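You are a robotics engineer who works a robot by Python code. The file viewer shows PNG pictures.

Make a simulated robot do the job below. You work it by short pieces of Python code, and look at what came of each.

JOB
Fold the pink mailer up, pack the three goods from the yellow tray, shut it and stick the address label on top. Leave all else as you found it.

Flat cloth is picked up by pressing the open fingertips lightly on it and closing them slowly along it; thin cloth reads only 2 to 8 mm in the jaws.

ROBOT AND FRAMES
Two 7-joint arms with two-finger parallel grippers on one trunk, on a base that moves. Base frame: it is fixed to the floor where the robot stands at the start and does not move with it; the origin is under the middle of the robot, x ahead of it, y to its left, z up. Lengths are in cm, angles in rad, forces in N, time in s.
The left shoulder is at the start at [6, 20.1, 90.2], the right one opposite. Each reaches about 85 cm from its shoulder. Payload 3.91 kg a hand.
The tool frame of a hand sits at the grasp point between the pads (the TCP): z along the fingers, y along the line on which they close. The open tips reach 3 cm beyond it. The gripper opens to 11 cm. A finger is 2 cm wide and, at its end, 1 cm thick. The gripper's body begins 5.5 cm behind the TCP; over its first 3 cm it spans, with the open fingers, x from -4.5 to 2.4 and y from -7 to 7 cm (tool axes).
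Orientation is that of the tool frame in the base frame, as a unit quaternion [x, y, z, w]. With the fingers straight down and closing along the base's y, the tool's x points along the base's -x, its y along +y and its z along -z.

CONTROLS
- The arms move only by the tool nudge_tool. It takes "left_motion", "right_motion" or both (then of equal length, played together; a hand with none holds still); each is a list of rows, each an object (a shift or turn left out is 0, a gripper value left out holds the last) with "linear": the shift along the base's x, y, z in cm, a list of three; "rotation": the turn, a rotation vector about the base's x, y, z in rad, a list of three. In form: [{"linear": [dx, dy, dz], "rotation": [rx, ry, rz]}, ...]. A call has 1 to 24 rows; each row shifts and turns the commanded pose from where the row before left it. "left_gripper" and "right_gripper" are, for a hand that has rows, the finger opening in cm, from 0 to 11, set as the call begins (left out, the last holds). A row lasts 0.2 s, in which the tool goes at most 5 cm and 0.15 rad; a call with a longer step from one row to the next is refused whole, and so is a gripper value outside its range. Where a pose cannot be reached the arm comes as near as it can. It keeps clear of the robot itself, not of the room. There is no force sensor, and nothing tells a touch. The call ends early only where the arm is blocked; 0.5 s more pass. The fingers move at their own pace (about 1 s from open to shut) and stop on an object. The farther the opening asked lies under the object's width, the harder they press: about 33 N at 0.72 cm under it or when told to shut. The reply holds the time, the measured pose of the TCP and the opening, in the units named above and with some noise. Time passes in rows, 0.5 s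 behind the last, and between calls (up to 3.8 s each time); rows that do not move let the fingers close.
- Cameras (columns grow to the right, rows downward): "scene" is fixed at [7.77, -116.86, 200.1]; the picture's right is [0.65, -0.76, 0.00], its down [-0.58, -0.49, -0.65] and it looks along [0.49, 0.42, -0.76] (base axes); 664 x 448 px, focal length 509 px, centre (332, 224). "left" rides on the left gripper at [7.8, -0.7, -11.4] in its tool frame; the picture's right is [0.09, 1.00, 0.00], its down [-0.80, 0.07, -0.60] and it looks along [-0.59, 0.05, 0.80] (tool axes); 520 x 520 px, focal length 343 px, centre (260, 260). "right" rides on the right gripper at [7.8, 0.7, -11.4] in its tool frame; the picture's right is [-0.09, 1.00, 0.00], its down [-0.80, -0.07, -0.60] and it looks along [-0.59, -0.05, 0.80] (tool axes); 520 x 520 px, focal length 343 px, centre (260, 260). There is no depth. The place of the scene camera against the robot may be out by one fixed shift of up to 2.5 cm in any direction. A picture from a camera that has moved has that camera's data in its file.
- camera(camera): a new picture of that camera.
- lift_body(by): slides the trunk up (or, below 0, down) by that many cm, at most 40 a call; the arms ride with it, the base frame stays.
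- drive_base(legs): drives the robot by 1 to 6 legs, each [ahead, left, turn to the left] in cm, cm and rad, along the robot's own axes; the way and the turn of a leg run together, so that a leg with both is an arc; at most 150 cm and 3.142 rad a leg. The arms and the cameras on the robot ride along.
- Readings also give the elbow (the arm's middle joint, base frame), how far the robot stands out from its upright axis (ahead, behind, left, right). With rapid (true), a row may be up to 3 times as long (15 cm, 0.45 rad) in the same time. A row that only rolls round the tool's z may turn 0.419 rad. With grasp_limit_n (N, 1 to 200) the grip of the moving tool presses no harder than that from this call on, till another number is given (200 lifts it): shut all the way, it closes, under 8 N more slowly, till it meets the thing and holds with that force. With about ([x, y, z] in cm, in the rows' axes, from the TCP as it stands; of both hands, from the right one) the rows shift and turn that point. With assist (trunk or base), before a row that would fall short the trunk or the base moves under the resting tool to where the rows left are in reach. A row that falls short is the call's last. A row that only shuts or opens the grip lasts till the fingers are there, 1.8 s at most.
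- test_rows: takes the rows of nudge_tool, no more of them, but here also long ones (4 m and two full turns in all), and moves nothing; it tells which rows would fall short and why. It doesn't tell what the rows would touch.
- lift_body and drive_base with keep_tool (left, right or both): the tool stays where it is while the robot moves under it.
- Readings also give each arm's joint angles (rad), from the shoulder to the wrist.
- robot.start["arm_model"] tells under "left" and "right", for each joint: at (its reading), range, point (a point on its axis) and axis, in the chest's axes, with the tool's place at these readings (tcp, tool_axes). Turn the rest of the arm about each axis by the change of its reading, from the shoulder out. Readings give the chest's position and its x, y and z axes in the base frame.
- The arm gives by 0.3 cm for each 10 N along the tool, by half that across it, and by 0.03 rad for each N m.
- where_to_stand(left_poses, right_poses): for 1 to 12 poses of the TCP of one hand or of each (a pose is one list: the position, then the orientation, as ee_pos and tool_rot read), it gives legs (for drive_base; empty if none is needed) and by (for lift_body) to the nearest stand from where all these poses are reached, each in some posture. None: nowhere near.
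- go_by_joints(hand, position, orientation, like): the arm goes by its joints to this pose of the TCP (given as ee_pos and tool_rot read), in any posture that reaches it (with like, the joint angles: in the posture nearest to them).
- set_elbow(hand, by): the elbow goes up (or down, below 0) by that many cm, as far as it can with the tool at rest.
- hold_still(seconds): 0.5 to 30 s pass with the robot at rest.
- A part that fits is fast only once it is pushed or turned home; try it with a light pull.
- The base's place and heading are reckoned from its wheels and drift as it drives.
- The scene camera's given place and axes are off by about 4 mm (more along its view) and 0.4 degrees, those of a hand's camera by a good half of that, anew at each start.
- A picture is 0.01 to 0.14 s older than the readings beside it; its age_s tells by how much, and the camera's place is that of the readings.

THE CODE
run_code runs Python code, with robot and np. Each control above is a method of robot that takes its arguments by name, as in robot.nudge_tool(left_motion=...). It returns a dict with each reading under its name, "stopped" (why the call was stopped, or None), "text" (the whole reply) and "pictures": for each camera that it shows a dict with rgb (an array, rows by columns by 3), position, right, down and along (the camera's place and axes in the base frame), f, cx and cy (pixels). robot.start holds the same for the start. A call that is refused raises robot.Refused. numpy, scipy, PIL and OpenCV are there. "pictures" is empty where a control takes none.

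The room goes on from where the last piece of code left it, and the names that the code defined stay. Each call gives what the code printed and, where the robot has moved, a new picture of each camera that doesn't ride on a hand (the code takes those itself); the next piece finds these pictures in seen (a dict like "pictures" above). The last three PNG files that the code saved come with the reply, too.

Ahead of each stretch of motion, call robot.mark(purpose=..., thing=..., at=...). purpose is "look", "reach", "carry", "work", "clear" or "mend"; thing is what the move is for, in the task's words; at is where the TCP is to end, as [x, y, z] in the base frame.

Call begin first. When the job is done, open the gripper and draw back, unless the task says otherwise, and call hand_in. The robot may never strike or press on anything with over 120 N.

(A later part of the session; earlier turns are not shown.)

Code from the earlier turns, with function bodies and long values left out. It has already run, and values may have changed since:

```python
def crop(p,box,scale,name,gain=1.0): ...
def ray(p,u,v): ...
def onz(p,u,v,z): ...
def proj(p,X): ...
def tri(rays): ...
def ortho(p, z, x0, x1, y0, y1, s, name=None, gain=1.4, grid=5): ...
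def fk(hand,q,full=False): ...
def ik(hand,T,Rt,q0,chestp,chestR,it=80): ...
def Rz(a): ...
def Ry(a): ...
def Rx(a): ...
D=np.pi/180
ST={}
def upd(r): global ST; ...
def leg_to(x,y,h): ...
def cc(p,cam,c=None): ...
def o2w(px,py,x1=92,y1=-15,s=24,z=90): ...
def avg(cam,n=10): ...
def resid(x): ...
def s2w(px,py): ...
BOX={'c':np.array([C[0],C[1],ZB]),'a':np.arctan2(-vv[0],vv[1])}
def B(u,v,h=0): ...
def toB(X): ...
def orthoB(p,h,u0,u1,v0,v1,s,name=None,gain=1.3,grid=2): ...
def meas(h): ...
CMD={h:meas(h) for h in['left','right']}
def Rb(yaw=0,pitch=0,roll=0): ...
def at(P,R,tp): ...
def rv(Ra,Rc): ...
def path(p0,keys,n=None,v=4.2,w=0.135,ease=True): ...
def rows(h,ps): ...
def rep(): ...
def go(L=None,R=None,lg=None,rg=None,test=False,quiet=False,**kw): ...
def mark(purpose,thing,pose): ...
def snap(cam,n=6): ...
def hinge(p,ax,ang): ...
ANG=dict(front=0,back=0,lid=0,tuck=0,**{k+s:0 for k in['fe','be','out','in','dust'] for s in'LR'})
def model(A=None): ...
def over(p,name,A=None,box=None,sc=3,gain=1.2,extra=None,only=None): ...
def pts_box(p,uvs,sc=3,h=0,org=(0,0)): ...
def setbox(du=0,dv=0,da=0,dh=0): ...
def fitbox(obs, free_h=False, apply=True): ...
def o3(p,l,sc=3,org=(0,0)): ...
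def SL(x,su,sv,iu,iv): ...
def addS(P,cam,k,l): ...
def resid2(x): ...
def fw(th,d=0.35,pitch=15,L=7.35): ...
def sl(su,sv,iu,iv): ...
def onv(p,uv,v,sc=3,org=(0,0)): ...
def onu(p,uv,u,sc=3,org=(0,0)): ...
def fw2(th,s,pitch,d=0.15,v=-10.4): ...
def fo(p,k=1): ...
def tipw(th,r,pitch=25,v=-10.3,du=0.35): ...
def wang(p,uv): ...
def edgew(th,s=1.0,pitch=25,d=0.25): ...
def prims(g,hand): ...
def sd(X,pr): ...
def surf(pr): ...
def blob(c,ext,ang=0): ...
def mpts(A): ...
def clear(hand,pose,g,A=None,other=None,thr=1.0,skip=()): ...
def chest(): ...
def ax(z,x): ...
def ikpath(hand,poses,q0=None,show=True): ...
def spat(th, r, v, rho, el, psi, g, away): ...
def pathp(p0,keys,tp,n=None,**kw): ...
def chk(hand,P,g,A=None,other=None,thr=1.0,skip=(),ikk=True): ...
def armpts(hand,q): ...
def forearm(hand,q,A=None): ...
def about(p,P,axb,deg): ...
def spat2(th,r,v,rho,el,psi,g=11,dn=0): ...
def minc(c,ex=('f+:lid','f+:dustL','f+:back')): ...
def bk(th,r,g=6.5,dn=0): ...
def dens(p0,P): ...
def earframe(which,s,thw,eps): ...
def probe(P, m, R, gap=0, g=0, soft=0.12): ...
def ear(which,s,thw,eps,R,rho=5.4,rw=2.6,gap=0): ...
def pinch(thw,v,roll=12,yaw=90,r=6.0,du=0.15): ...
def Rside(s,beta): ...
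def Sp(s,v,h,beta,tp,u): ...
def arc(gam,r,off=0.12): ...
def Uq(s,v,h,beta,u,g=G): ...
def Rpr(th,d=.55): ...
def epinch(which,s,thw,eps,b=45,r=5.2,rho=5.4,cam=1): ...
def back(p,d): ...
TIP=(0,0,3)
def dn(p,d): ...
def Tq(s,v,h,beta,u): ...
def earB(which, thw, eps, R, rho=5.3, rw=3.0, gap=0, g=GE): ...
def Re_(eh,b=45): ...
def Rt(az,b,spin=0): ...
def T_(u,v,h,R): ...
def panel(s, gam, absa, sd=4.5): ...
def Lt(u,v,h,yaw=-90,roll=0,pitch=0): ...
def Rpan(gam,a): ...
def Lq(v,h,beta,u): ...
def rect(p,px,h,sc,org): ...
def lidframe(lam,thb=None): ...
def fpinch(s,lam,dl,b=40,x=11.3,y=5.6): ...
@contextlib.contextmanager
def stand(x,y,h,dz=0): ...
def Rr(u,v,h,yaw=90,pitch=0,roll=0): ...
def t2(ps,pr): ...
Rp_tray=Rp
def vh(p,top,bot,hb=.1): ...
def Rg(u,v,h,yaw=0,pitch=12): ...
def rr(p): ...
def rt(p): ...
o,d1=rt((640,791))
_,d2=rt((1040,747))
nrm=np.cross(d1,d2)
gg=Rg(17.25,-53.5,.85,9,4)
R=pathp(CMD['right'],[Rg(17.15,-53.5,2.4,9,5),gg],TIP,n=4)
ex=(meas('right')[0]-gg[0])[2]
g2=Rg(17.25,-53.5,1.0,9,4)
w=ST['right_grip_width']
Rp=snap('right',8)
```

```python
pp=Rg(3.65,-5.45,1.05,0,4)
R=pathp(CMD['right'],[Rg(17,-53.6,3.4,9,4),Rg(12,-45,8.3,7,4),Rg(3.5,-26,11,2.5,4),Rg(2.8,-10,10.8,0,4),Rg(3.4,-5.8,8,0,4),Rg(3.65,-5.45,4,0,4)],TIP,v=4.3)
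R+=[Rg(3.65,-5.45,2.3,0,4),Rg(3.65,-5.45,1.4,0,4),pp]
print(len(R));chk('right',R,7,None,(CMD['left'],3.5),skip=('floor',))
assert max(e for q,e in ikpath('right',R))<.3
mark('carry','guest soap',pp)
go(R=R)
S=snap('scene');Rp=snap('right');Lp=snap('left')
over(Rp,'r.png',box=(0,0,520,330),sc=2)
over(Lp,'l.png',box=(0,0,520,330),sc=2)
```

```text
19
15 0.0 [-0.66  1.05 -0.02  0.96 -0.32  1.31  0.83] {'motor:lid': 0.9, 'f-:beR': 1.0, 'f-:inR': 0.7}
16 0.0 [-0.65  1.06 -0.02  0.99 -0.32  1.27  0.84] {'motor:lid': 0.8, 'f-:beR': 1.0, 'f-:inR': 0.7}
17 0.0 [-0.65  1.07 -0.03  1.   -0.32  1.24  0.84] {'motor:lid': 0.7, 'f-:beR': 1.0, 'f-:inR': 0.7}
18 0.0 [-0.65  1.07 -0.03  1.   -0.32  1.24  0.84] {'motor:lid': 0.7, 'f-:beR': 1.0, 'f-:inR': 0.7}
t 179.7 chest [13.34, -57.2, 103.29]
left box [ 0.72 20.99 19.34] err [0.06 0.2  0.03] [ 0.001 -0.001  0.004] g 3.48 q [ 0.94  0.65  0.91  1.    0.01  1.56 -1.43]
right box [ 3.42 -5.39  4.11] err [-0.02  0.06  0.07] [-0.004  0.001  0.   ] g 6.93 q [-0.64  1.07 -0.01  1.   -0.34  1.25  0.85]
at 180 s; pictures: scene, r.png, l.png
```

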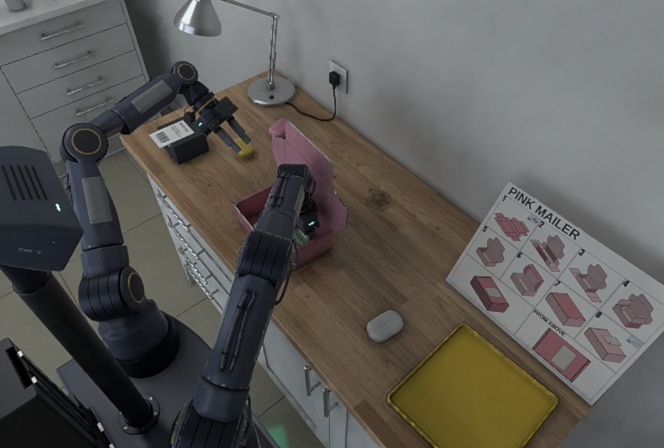

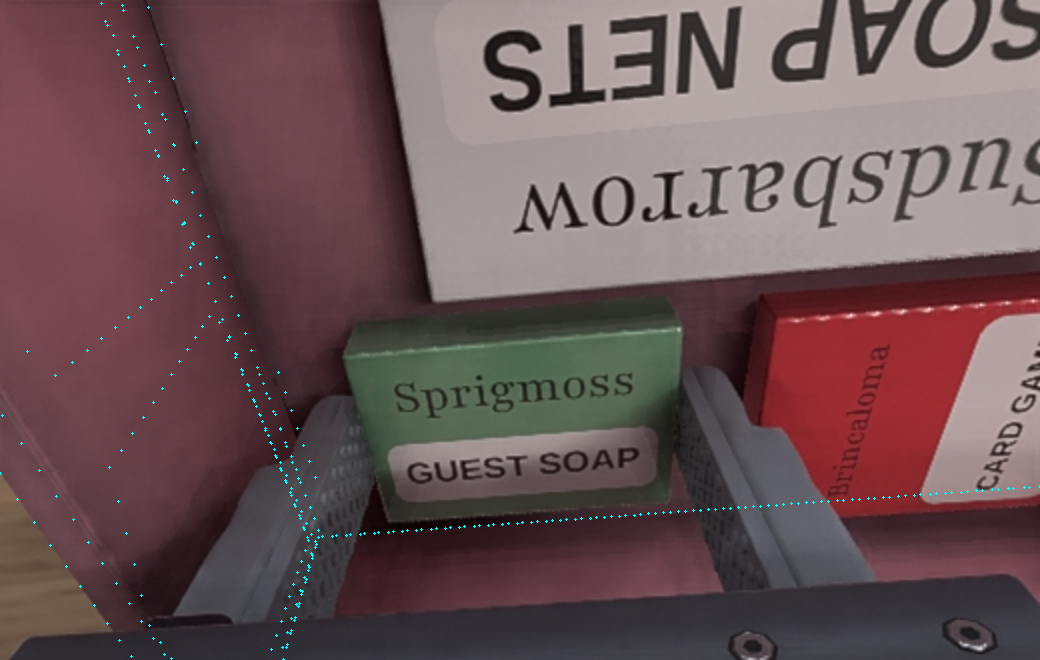

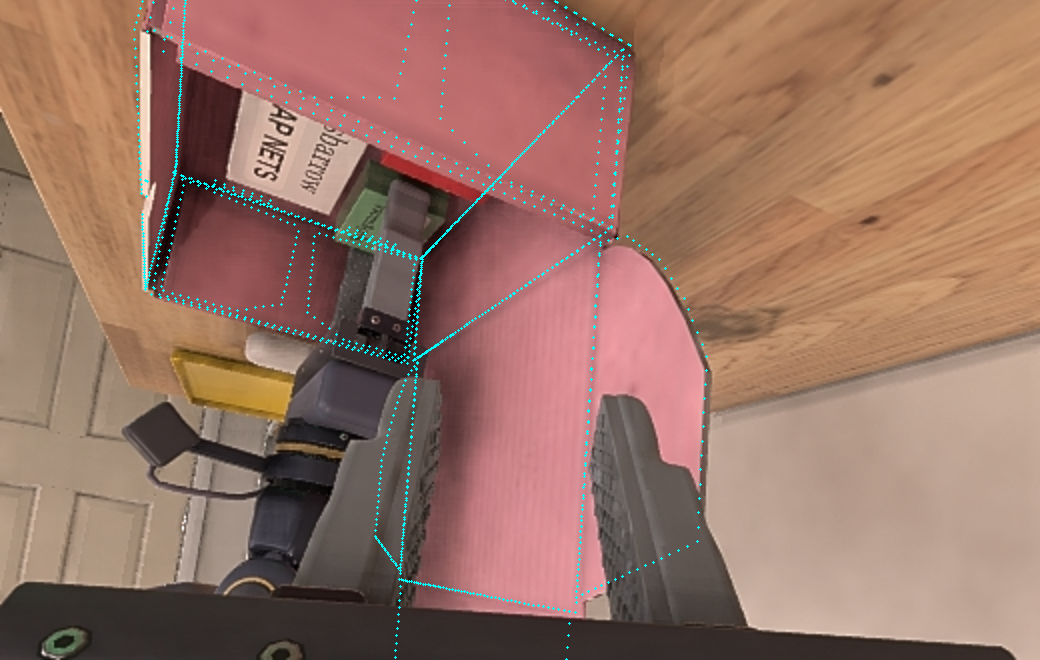

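```python
setbox(.16,-.2)
FB=36
def fp(s,lam,dl,off=0):
    p=fpinch(s,lam,dl,FB,9.3+3*np.sin(FB*D),3.9+3*np.cos(FB*D));return back(p,off)
cr=CMD['right'];t0=toB(cr[0]+cr[1]@TIP);print(t0)
Ra=[cr,Rg(3.3,t0[1],3,0,4),Rg(2.7,t0[1]-.1,6.8,0,4),Rg(1.9,-7,9.8,4,4),Rg(1.2,-10.5,11.3,12,3)]
def pre(s,d=5.2,bk=1.3):
    p=fp(s,0,15,d);H,e,n=lidframe(0);return (p[0]-Rz(BOX['a'])@n*bk,p[1])
Rb_=pathp(Ra[-1],[at(B(1,-17,14),Rb(52,0,24),TIP),at(B(4.5,-21,17.8),Rb(86,0,44),TIP),pre(-1)],TIP)
Rb_+=pathp(Rb_[-1],[fp(-1,0,15)],TIP,n=3)
Lb_=pathp(CMD['left'],[pre(1)],TIP,n=4);Lb_+=pathp(Lb_[-1],[fp(1,0,15)],TIP,n=3)
print(len(Rb_))
for p in Rb_: print(toB(p[0]+p[1]@TIP).round(1),end=' ')
print();chk('right',Ra+Rb_,[7.6]*6+[5],None,None,skip=('floor',));chk('left',Lb_,5)
SW=[(0,d) for d in np.linspace(15,96,12)[1:]]+[(l,96) for l in np.linspace(0,35,7)[1:]]
for h,s,P0 in[('left',1,Lb_),('right',-1,Ra+Rb_)]:
    q=ikpath(h,P0)[-1][0]
    for (l,d),(qq,e) in zip(SW,ikpath(h,[fp(s,l,d) for l,d in SW],q)):
        print(h,round(l),round(d),round(e,1),qq.round(2),forearm(h,qq)[0],clear(h,fp(s,l,d),.25,{'lid':l,'dustL':d,'dustR':d},(fp(-s,l,d),.25),skip=('dustL','dustR')))
```

```text
[ 3.49 -5.25  1.05]
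16
[  1.  -11.3  11.5] [  0.7 -12.6  11.9] [  0.6 -13.9  12.4] [  0.7 -15.   12.9] [  0.8 -16.1  13.5] [  1.1 -17.2  14.1] [  1.5 -18.4  14.8] [  2.3 -19.6  15.7] [  3.1 -20.5  16.5] [  4.1 -21.   17.4] [  5.2 -20.6  18.3] [  7.  -19.4  19. ] [  8.  -18.5  19.5] [  7.9 -17.2  18.4] [  7.8 -15.8  17.4] [  7.6 -14.5  16.4] 
0 0.0 [-0.64  1.07 -0.01  1.01 -0.33  1.24  0.85] {'motor:lid': 0.9, 'f-:beR': 0.9, 'f-:inR': 0.6}
1 0.0 [-0.65  1.05 -0.01  0.99 -0.33  1.28  0.84] {'f-:beR': 0.9, 'f-:inR': 0.6}
20 0.0 [ 0.16  0.61  0.57  1.44  0.19  0.77 -1.09] {'f-:dustR': 0.8}
3 0.4 [ 0.51  0.97  0.72  0.24 -0.    1.98 -1.47] {}
6 0.0 [ 0.62  0.86  0.75  0.66  0.04  1.71 -1.48] {'f+:dustL': 0.8}
left 0 22 0.0 [ 0.72  0.75  0.76  0.88  0.08  1.52 -1.43] [-29.3  23.7  29.9] {}
left 0 30 0.0 [ 0.79  0.65  0.77  1.06  0.12  1.35 -1.38] [-32.2  23.7  32.1] {}
left 0 37 0.0 [ 0.84  0.56  0.77  1.21  0.16  1.18 -1.33] [-34.8  23.   34.2] {}
left 0 44 0.0 [ 0.88  0.47  0.77  1.35  0.2   1.03 -1.27] [-36.9  21.8  36.1] {}
left 0 52 0.0 [ 0.9   0.39  0.76  1.47  0.24  0.88 -1.21] [-38.6  20.3  37.9] {}
left 0 59 0.0 [ 0.9   0.3   0.75  1.58  0.26  0.73 -1.12] [-40.   18.6  39.5] {}
left 0 67 0.0 [ 0.86  0.23  0.72  1.68  0.25  0.6  -1.  ] [-41.1  16.8  40.8] {}
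left 0 74 0.0 [ 0.78  0.17  0.65  1.76  0.17  0.47 -0.81] [-41.9  15.2  41.8] {}
left 0 81 0.0 [ 0.62  0.13  0.53  1.82 -0.06  0.36 -0.47] [-42.3  13.7  42.5] {}
left 0 89 0.0 [ 0.37  0.11  0.35  1.87 -0.47  0.31  0.07] [-42.4  12.6  43. ] {}
left 0 96 0.0 [ 0.16  0.11  0.21  1.89 -0.94  0.36  0.65] [-41.9  12.   43.3] {}
left 6 96 0.0 [ 0.1   0.07  0.11  2.01 -1.38  0.22  1.09] [-43.2  11.6  43.5] {}
left 12 96 0.0 [ 0.16  0.06  0.13  2.12 -2.35  0.21  2.04] [-43.8  11.6  43.5] {}
left 18 96 0.0 [ 0.79  0.08  0.75  2.21 -2.83  0.36  2.48] [-44.   13.1  42.9] {}
left 23 96 0.0 [ 1.32  0.29  1.34  2.3  -2.83  0.59  2.3 ] [-44.   19.7  39.1] {}
left 29 96 0.0 [ 1.39  0.67  1.5   2.37 -2.83  0.83  1.97] [-43.4  28.3  29.7] {}
left 35 96 0.0 [ 1.37  1.38  1.73  2.42 -2.83  1.08  1.27] [-41.   32.7   6.7] {}
right 0 22 0.0 [ 0.11  0.54  0.53  1.54  0.18  0.63 -0.97] [-22.8 -50.7  38.6] {}
right 0 30 0.0 [ 0.02  0.48  0.44  1.63  0.15  0.5  -0.81] [-24.7 -49.7  40.1] {}
right 0 37 0.0 [-0.13  0.42  0.3   1.7   0.08  0.38 -0.61] [-26.5 -48.1  41.6] {}
right 0 44 0.0 [-0.37  0.39  0.08  1.75 -0.04  0.3  -0.34] [-28.5 -45.8  42.9] {}
right 0 52 0.0 [-0.68  0.39 -0.22  1.78 -0.19  0.25 -0.02] [-30.7 -42.7  44.1] {}
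right 0 59 0.0 [-0.98  0.45 -0.53  1.79 -0.29  0.24  0.26] [-33.  -38.8  44.8] {}
right 0 67 0.0 [-1.21  0.54 -0.76  1.78 -0.32  0.26  0.49] [-35.4 -34.7  44.8] {}
right 0 74 0.0 [-1.36  0.65 -0.91  1.75 -0.31  0.32  0.65] [-37.5 -30.7  44.1] {}
right 0 81 0.0 [-1.44  0.76 -1.    1.69 -0.28  0.41  0.78] [-39.1 -27.1  42.9] {}
right 0 89 0.0 [-1.48  0.86 -1.05  1.62 -0.24  0.51  0.9 ] [-40.1 -23.9  41.4] {}
right 0 96 0.0 [-1.49  0.96 -1.09  1.53 -0.2   0.64  0.99] [-40.5 -21.1  39.7] {}
right 6 96 0.0 [-1.59  1.03 -1.17  1.63 -0.23  0.52  1.1 ] [-43.3 -19.4  38.3] {}
right 12 96 0.0 [-1.67  1.13 -1.25  1.72 -0.24  0.41  1.21] [-46.2 -17.3  35.9] {}
right 18 96 0.0 [-1.74  1.26 -1.32  1.8  -0.23  0.31  1.31] [-48.9 -14.9  32.6] {}
right 23 96 0.0 [-1.8   1.41 -1.37  1.86 -0.21  0.23  1.41] [-51.2 -12.7  28.2] {}
right 29 96 0.0 [-1.85  1.57 -1.41  1.91 -0.16  0.17  1.51] [-53.1 -11.   23. ] {}
right 35 96 0.0 [-1.9   1.75 -1.44  1.94 -0.11  0.14  1.6 ] [-54.5 -10.   17.3] {}
at 180 s; pictures: none, as the robot has not moved
```

```python
def fp(s,lam,dl,off=0,b=None,tx=None,ty=None):
    b=b or FB;tx=tx or FX;ty=ty or FY
    return back(fpinch(s,lam,dl,b,tx+3*np.sin(b*D),ty+3*np.cos(b*D)),off)
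def trial(st,b,d0,tx,ty,lmax=32,dz=0,show=False):
    global FB,FX,FY
    FB,FX,FY=b,tx,ty
    with stand(*st,dz):
        for h,s in[('left',1),('right',-1)]:
            start=(CMD[h][0]+(np.array([st[0]-13.3,st[1]+57.2,0]) if h=='right' else 0),CMD[h][1])
            P=path(start,[fp(s,0,d0,4.5),fp(s,0,d0)]);n0=len(P)
            SW=[(0,d) for d in np.linspace(d0,96,11)[1:]]+[(l,96) for l in np.linspace(0,lmax,6)[1:]]
            P+=[fp(s,l,d) for l,d in SW];qs=ikpath(h,P);Q=np.array([q for q,e in qs])
            cl={}
            for l,d in [(0,d0)]+SW:
                for k,v in clear(h,fp(s,l,d),.25,{'lid':l,'dustL':d,'dustR':d},(fp(-s,l,d),.25),skip=('dustL','dustR')).items(): cl[k]=min(cl.get(k,9),v)
            print(st,dz,'b',b,'d0',d0,h,'err',round(max(e for q,e in qs[n0-4:]),1),'minq4',Q[n0-4:,3].min().round(2),'min|q6|',abs(Q[n0-1:,5]).min().round(2),'maxstep',abs(np.diff(Q[n0-1:],axis=0)).max().round(2),'end',Q[-1].round(2),cl)
for b,tx,ty in[(60,10.3,3.8),(70,10.6,3.9),(78,10.4,4.3)]:
    trial((13.3,-57.2,-.143),b,15,tx,ty)
    trial((13.3,-57.2,-.143),b,15,tx,ty,dz=7)
    trial((16.8,-36,-.2),b,10,tx,ty)
```

```text
(13.3, -57.2, -0.143) 0 b 60 d0 15 left err 0.5 minq4 0.3 min|q6| 0.12 maxstep 1.29 end [-0.08 -0.01 -0.16  2.18 -2.18  0.12  1.89] {}
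(13.3, -57.2, -0.143) 0 b 60 d0 15 right err 0.0 minq4 1.01 min|q6| 0.81 maxstep 0.23 end [-1.3   0.69 -0.48  1.79 -1.23  0.81  1.93] {}
(13.3, -57.2, -0.143) 7 b 60 d0 15 left err 0.0 minq4 0.61 min|q6| 0.17 maxstep 1.17 end [ 0.73  0.19  0.62  2.27 -2.83  0.36  2.44] {}
(13.3, -57.2, -0.143) 7 b 60 d0 15 right err 0.0 minq4 1.21 min|q6| 0.54 maxstep 0.27 end [-1.45  0.93 -0.74  1.87 -1.21  0.54  2.13] {}
(16.8, -36, -0.2) 0 b 60 d0 10 left err 0.0 minq4 0.81 min|q6| 0.74 maxstep 0.31 end [-0.46  0.26  0.16  2.15 -1.75  0.76  1.93] {}
(16.8, -36, -0.2) 0 b 60 d0 10 right err 0.0 minq4 0.83 min|q6| 0.67 maxstep 0.34 end [-0.67  0.19 -0.15  2.2  -1.75  0.69  1.95] {}
(13.3, -57.2, -0.143) 0 b 70 d0 15 left err 0.8 minq4 0.3 min|q6| 0.29 maxstep 0.19 end [-0.37 -0.01 -0.4   2.05 -0.68  0.29  0.41] {}
(13.3, -57.2, -0.143) 0 b 70 d0 15 right err 0.0 minq4 0.78 min|q6| 0.86 maxstep 0.2 end [-1.16  0.62 -0.34  1.7  -1.02  0.86  1.66] {}
(13.3, -57.2, -0.143) 7 b 70 d0 15 left err 0.0 minq4 0.59 min|q6| 0.11 maxstep 0.9 end [ 0.09  0.12 -0.03  2.16 -1.79  0.11  1.49] {}
(13.3, -57.2, -0.143) 7 b 70 d0 15 right err 0.0 minq4 1.02 min|q6| 0.66 maxstep 0.24 end [-1.25  0.77 -0.5   1.8  -1.06  0.66  1.84] {}
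(16.8, -36, -0.2) 0 b 70 d0 10 left err 0.0 minq4 0.67 min|q6| 0.73 maxstep 0.27 end [-0.39  0.24  0.22  2.03 -1.35  0.73  1.53] {}
(16.8, -36, -0.2) 0 b 70 d0 10 right err 0.0 minq4 0.71 min|q6| 0.67 maxstep 0.29 end [-0.64  0.17 -0.13  2.08 -1.31  0.67  1.5 ] {}
(13.3, -57.2, -0.143) 0 b 78 d0 15 left err 0.8 minq4 0.31 min|q6| 0.48 maxstep 0.19 end [-0.58  0.03 -0.6   1.95 -0.45  0.48  0.2 ] {}
(13.3, -57.2, -0.143) 0 b 78 d0 15 right err 0.0 minq4 0.58 min|q6| 0.91 maxstep 0.21 end [-1.06  0.61 -0.26  1.63 -0.85  0.91  1.47] {}
(13.3, -57.2, -0.143) 7 b 78 d0 15 left err 0.0 minq4 0.6 min|q6| 0.28 maxstep 0.21 end [ 0.32  0.14  0.25  2.07 -0.84  0.28  0.54] {}
(13.3, -57.2, -0.143) 7 b 78 d0 15 right err 0.0 minq4 0.87 min|q6| 0.71 maxstep 0.21 end [-1.11  0.72 -0.37  1.74 -0.9   0.71  1.62] {}
(16.8, -36, -0.2) 0 b 78 d0 10 left err 0.0 minq4 0.56 min|q6| 0.78 maxstep 0.2 end [-0.33  0.26  0.27  1.93 -1.09  0.78  1.27] {}
(16.8, -36, -0.2) 0 b 78 d0 10 right err 0.0 minq4 0.64 min|q6| 0.71 maxstep 0.23 end [-0.6   0.18 -0.11  1.98 -1.01  0.71  1.21] {}
at 180 s; pictures: none, as the robot has not moved
```

```python
FB,FX,FY=70,9.6,3.7
Ra=[cr,Rg(3.3,t0[1],3,0,4),Rg(2.7,t0[1]-.1,6.8,0,4),Rg(1.8,-7,10,4,4),Rg(1.0,-10.8,11.8,12,3),Rg(.6,-14.5,12.8,20,2),Rg(.5,-16.5,13.3,26,1)]
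mark('clear','guest soap',Ra[-1])
go(R=Ra,rg=7.6,grasp_limit_n=200,quiet=True)
leg=leg_to(16.6,-36,-.2);print(leg)
mark('reach','dust flaps of the mailer',fp(-1,0,10))
r=upd(robot.drive_base(legs=[leg],keep_tool='both'));print(r['stopped'],ST['robot x, y, heading'])
for h in('left','right'): CMD[h]=meas(h)
rep()
S=snap('scene',10);Rp=snap('right',8);Lp=snap('left',8)
over(S,'s.png',box=(200,100,430,340),sc=5,gain=1.5)
over(Rp,'r.png',box=(0,0,520,330),sc=3)
over(Lp,'l.png',box=(0,0,520,330),sc=3)
```

```text
[-0.18302637162747462, 21.568051476440022, -0.05700000000000002]
None [16.75, -35.84, -0.203]
left box [ 0.68 21.41 19.33] err [0. 0. 0.] [0. 0. 0.] g 3.48 q [ 0.8   0.44  0.95  1.52  0.1   1.05 -1.19]
right box [  0.46 -16.07  16.22] err [0. 0. 0.] [0. 0. 0.] g 7.61 q [-0.21  0.44  0.02  1.37 -0.36  1.4  -0.12]
at 187 s; pictures: scene, s.png, r.png, l.png
```

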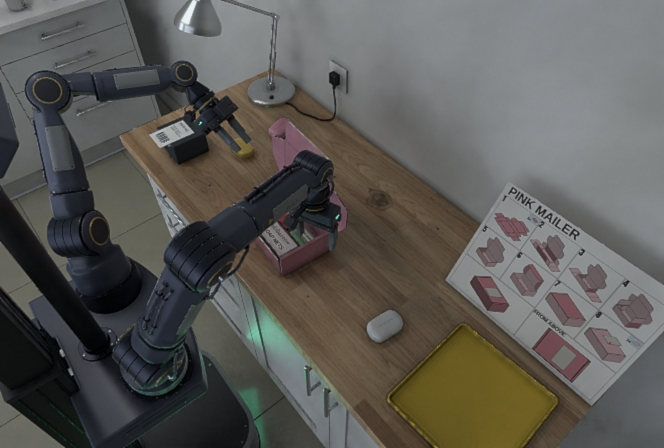

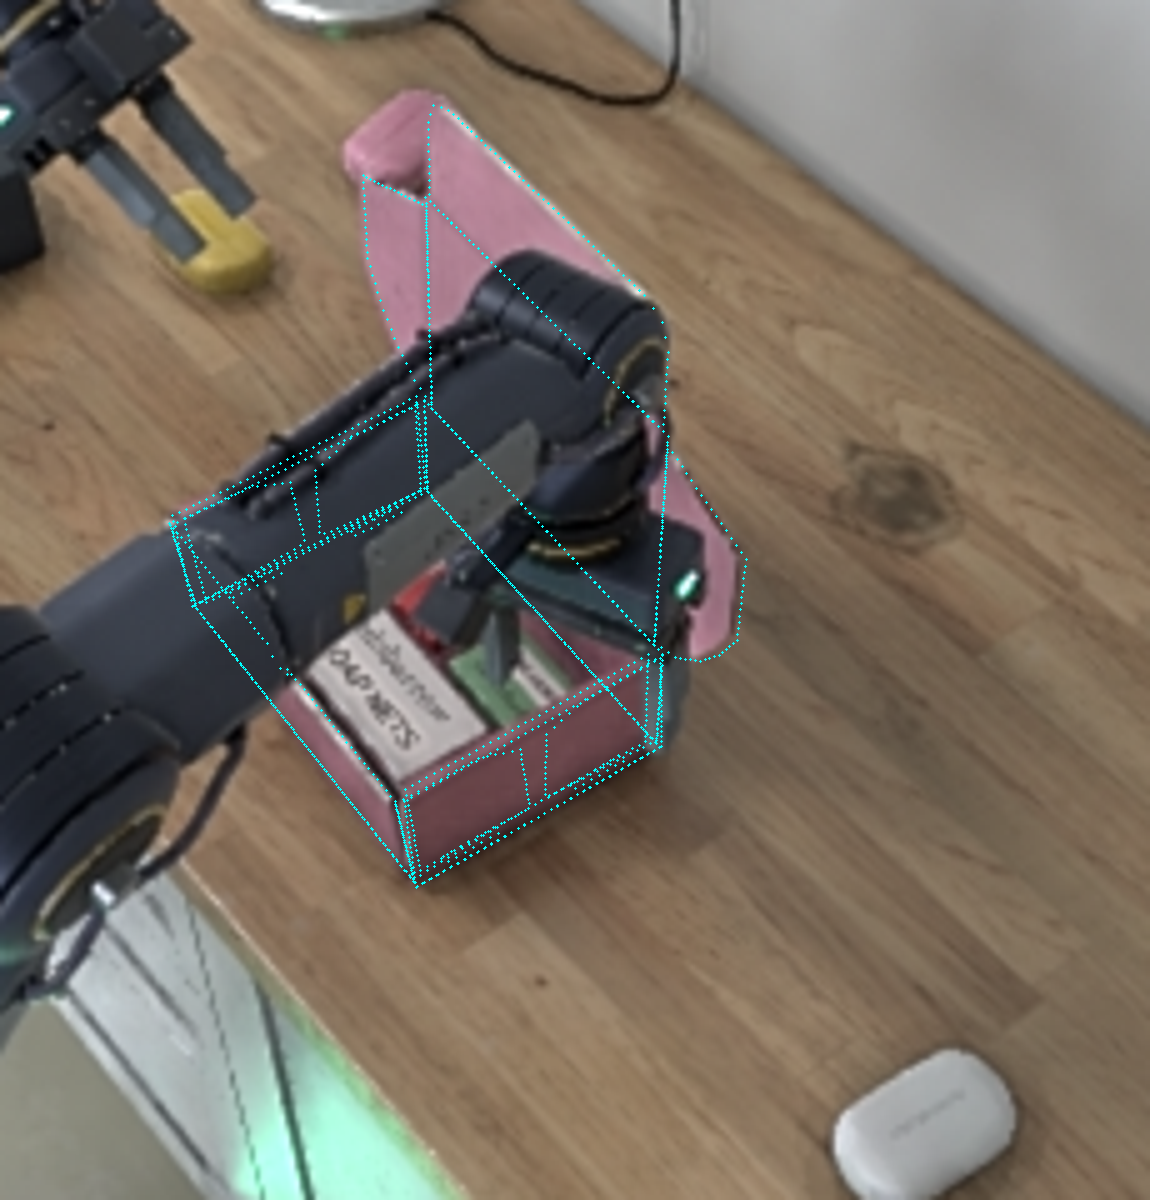

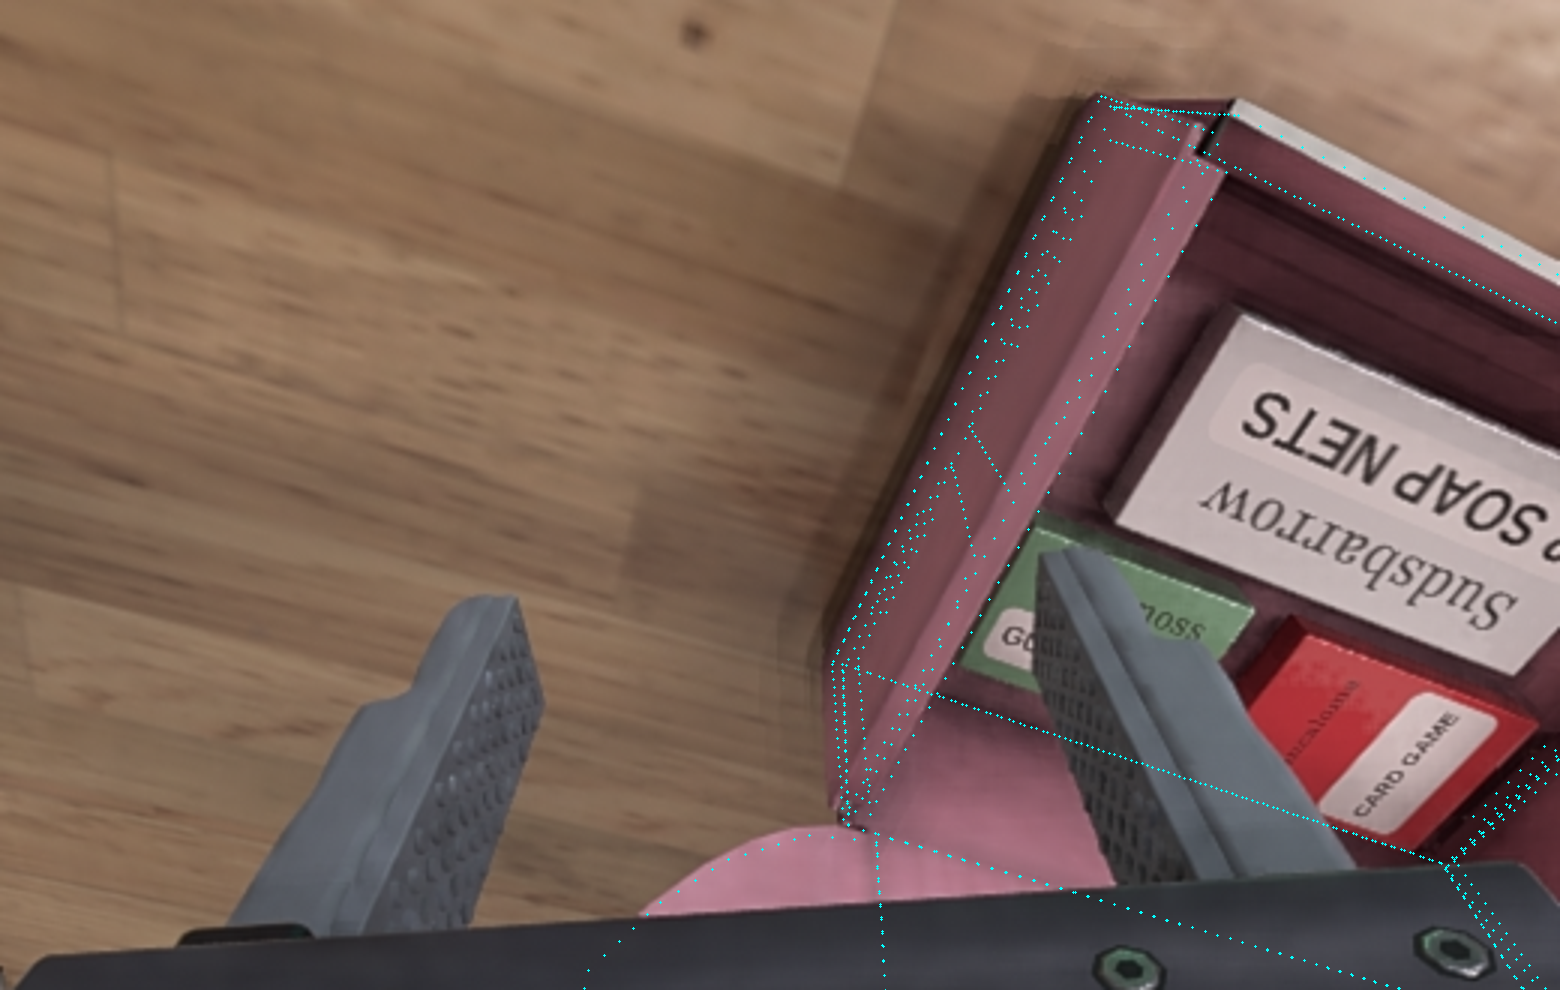

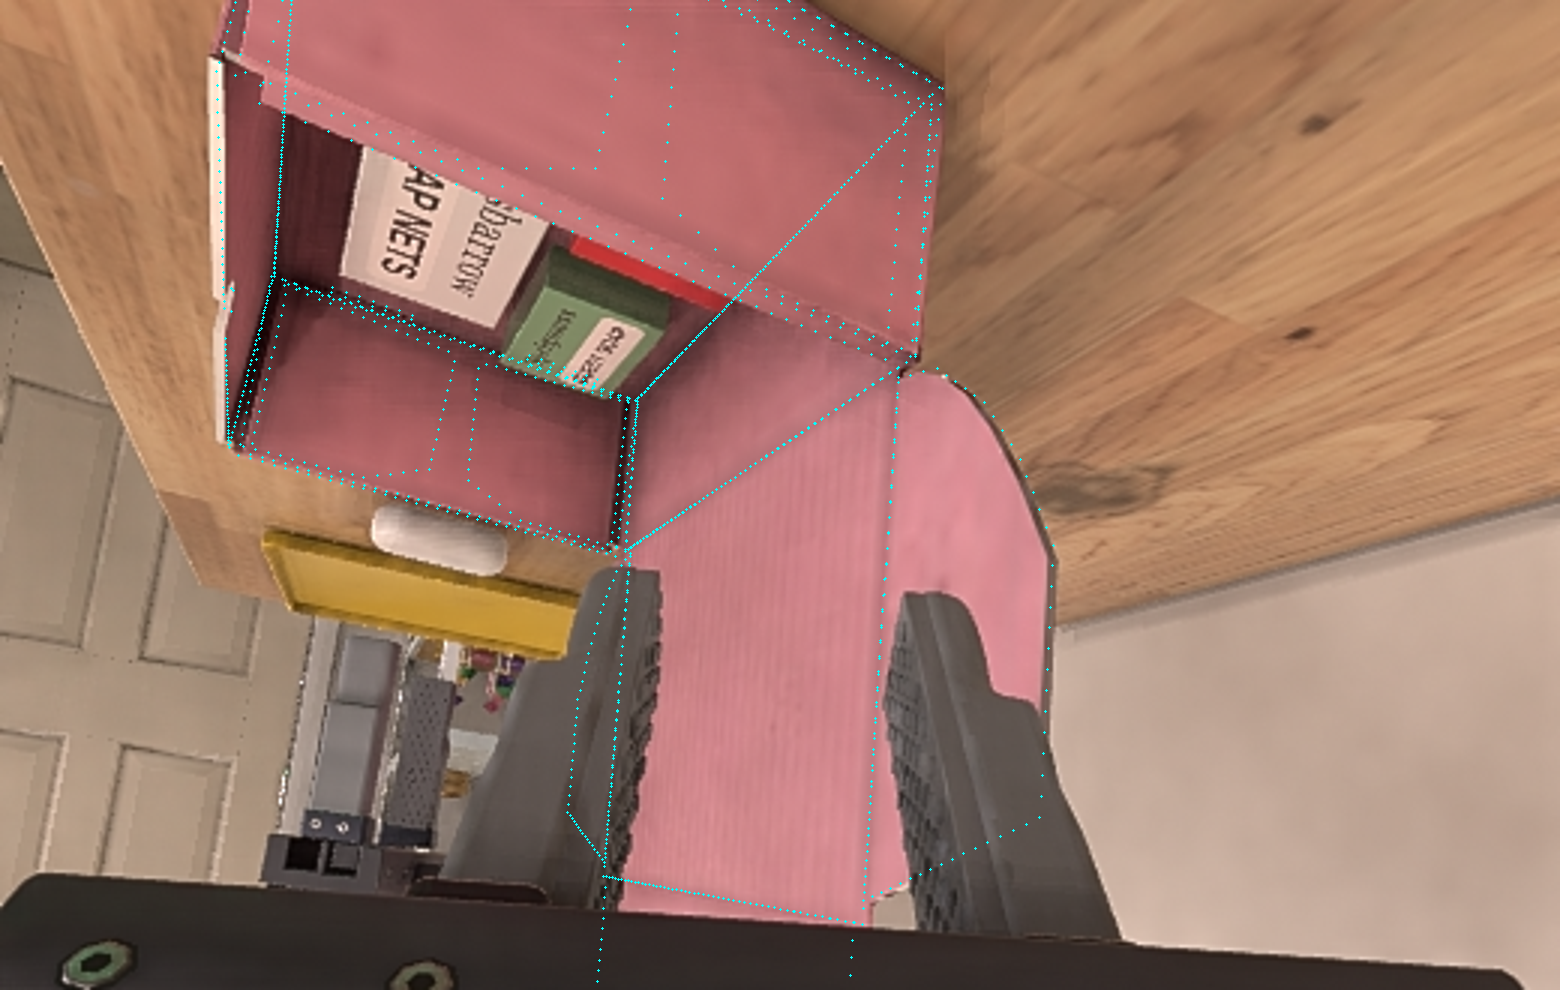

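```python
setbox(-.05,-.04)
D0=8
def sh(p,du=0,dv=0,dh=0): return (p[0]+Rz(BOX['a'])@np.array([du,dv,dh]),p[1])
preL=sh(fp(1,0,D0),.55,5.0,.2);preR=sh(fp(-1,0,D0),.55,-5.0,.2)
R=pathp(CMD['right'],[at(B(2.5,-19,14.8),Rb(55,0,9),TIP),at(B(6.3,-20.6,16.3),Rb(82,-2,16),TIP),preR],TIP)
R+=pathp(R[-1],[sh(fp(-1,0,D0),.3,-1.8),fp(-1,0,D0)],TIP,n=3)
L=pathp(CMD['left'],[at(B(5.8,20.4,17.1),fpinch(1,0,14,60)[1],TIP),preL],TIP,n=len(R)-3)
L+=pathp(L[-1],[sh(fp(1,0,D0),.3,1.8),fp(1,0,D0)],TIP,n=3)
print(len(R));chk('right',R,[7.6,6.5,5,4]);chk('left',L,4)
go(L,R,test=True)
ok=max(e for q,e in ikpath('right',R)+ikpath('left',L))<.2
if ok:
    mark('reach','dust flaps of the mailer',R[-1])
    go(L,R,lg=4,rg=4)
    S=snap('scene',10);Rp=snap('right',8);Lp=snap('left',8)
    over(S,'s.png',box=(200,60,430,300),sc=5,gain=1.5)
    over(Rp,'r.png',box=(0,0,520,330),sc=3)
    over(Lp,'l.png',box=(0,0,520,330),sc=3)
```

```text
12
11 0.0 [ 0.02  0.67  0.25  0.9  -0.16  1.59 -1.22] {}
11 0.0 [ 0.09  0.81  0.69  0.82 -0.48  1.65 -1.05] {}
every row is in reach
t 190.6 chest [17.08, -35.55, 103.26]
left box [ 8.22 15.11 19.53] err [ 0.03 -0.27  0.02] [-0.004  0.001  0.002] g 3.94 q [ 0.09  0.8   0.67  0.83 -0.46  1.64 -1.05]
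right box [  8.04 -15.37  19.63] err [-0.15  0.01  0.12] [0.004 0.001 0.001] g 4.03 q [ 0.03  0.67  0.25  0.9  -0.15  1.58 -1.22]
at 191 s; pictures: scene, s.png, r.png, l.png
```

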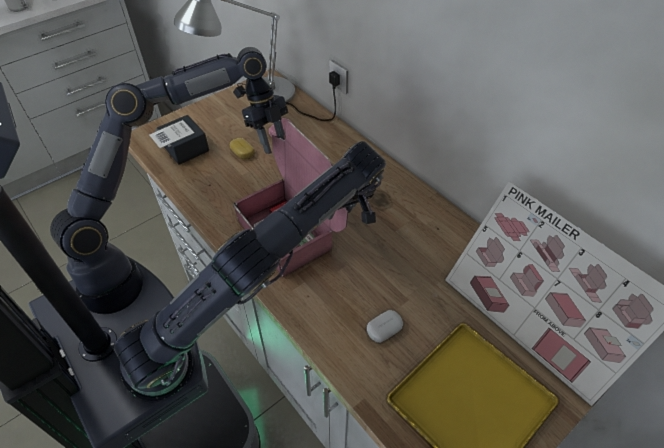

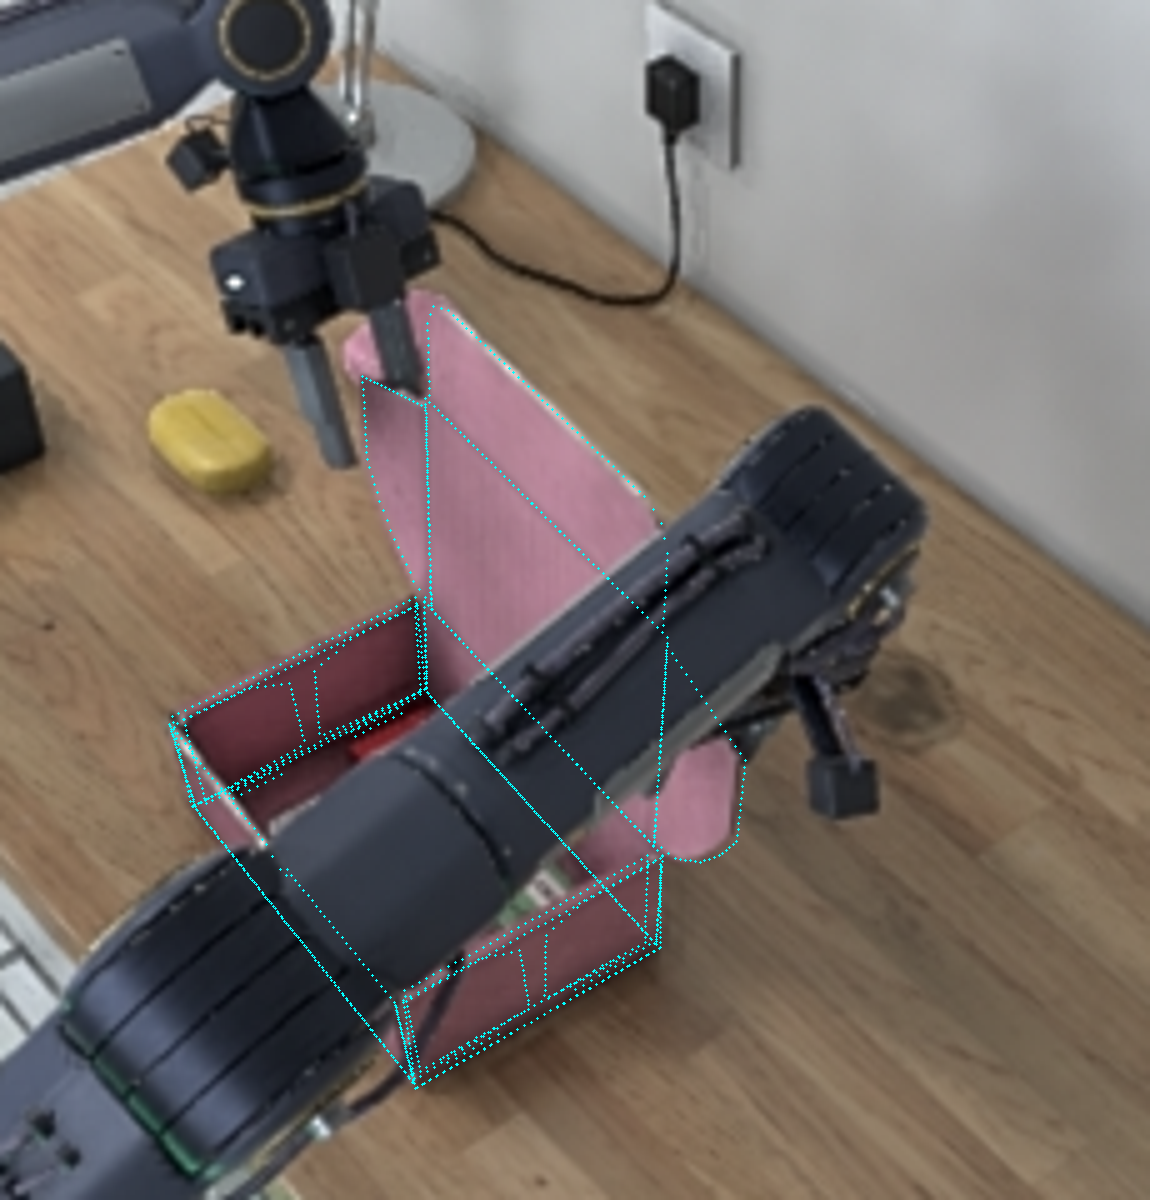

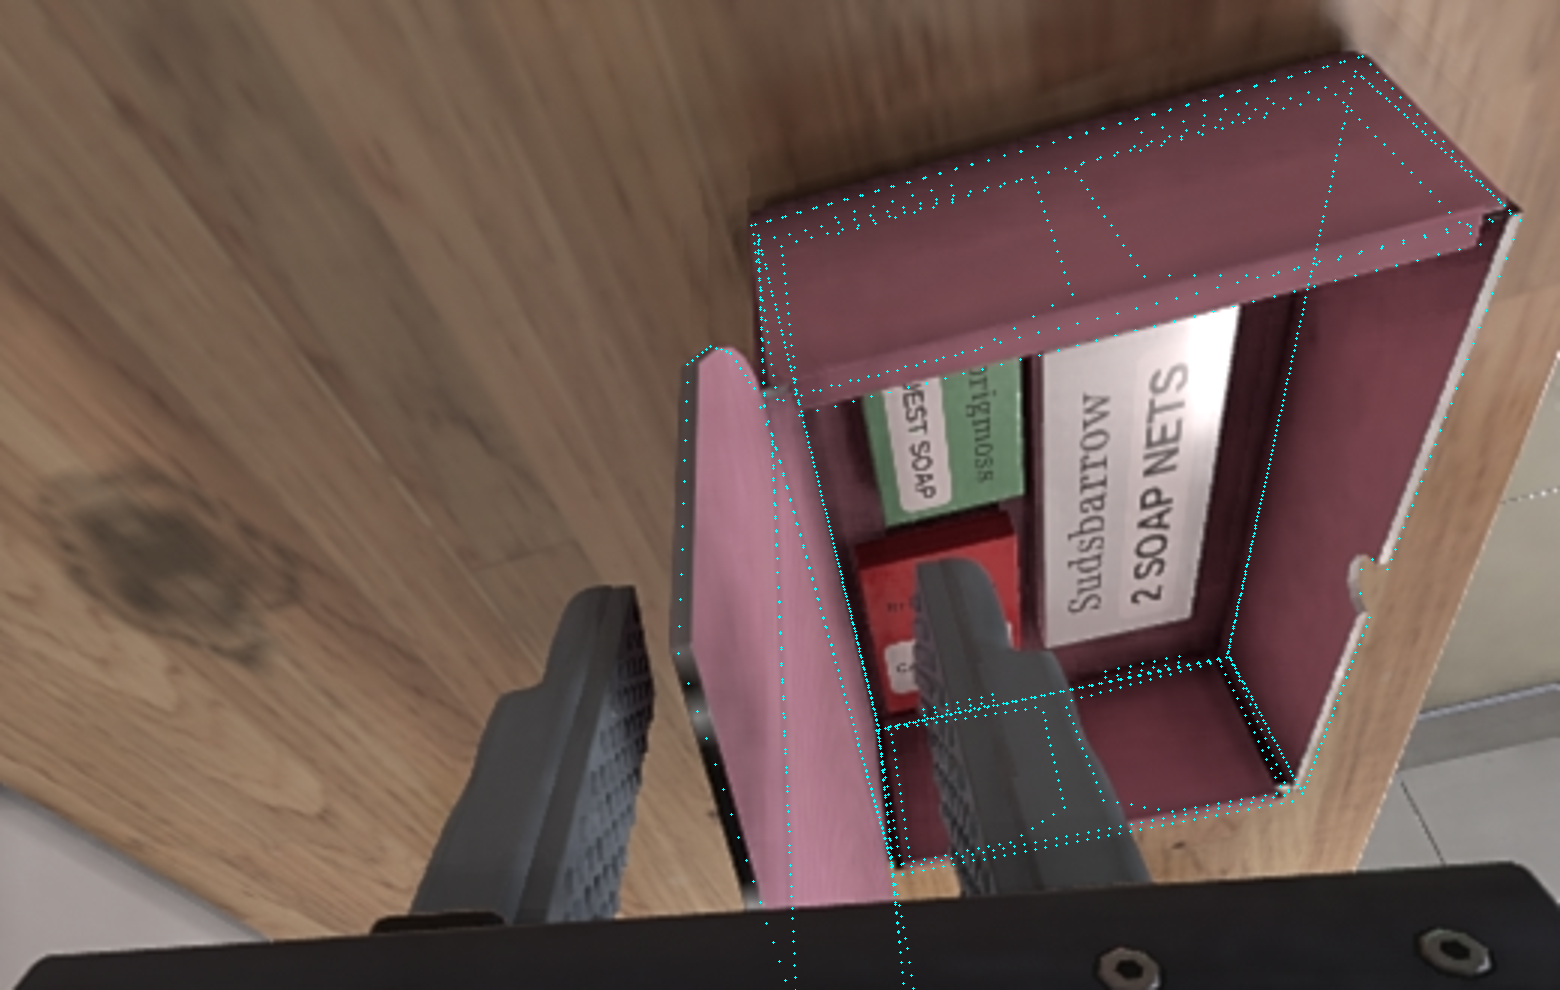

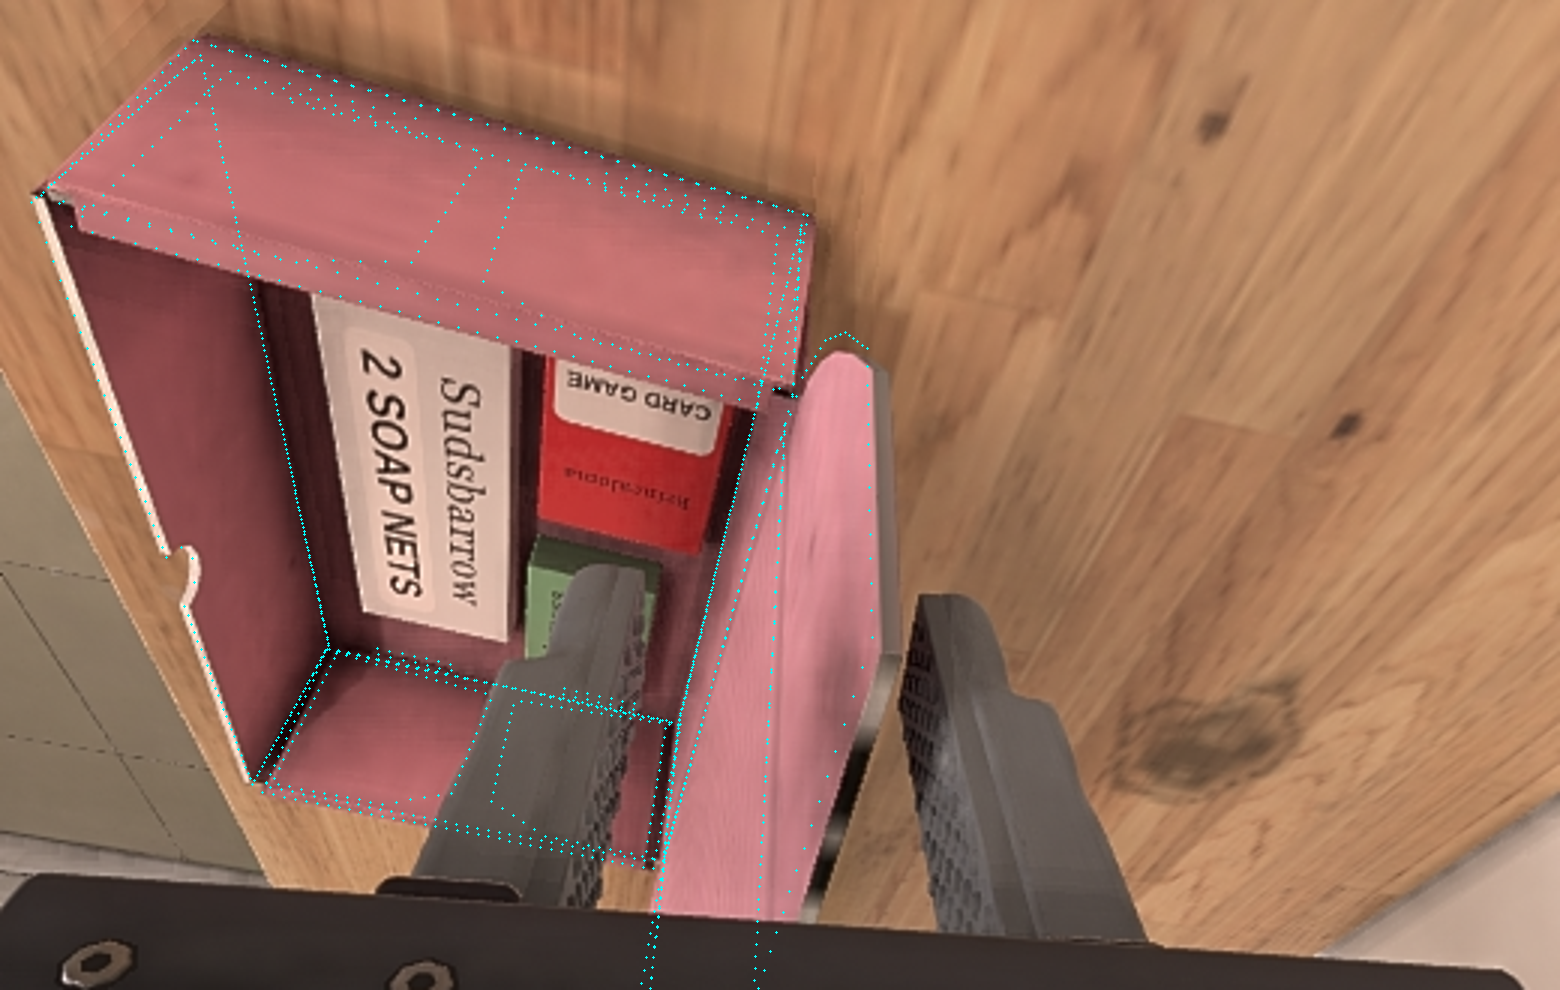

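```python
setbox(.03,-.12);FY=3.58
ds=[12,19,27,35,43,51,59,67,75,83,90,94.5,96]
L=[CMD['left']]+[fp(1,0,d) for d in ds];R=[CMD['right']]+[fp(-1,0,d) for d in ds]
mark('work','dust flaps of the mailer',R[-1])
go(L,R,lg=0,rg=0,grasp_limit_n=200)
ANG.update(dustL=96,dustR=96)
S=snap('scene',10);Rp=snap('right',8);Lp=snap('left',8)
over(S,'s.png',box=(200,60,430,300),sc=5,gain=1.5)
over(Rp,'r.png',box=(0,0,520,330),sc=3)
over(Lp,'l.png',box=(0,0,520,330),sc=3)
```

```text
t 194.5 chest [16.98, -35.67, 103.33]
left box [ 4.28 10.15 19.74] err [ 0.01 -0.07 -0.01] [0.001 0.005 0.   ] g 0.2 q [-0.29  0.57  0.3   1.26 -0.65  1.32  0.72]
right box [  4.27 -10.27  19.78] err [-0.01 -0.05  0.03] [-0.001  0.     0.006] g 0.21 q [-0.46  0.47 -0.11  1.33 -0.44  1.23  0.56]
at 195 s; pictures: scene, s.png, r.png, l.png
```

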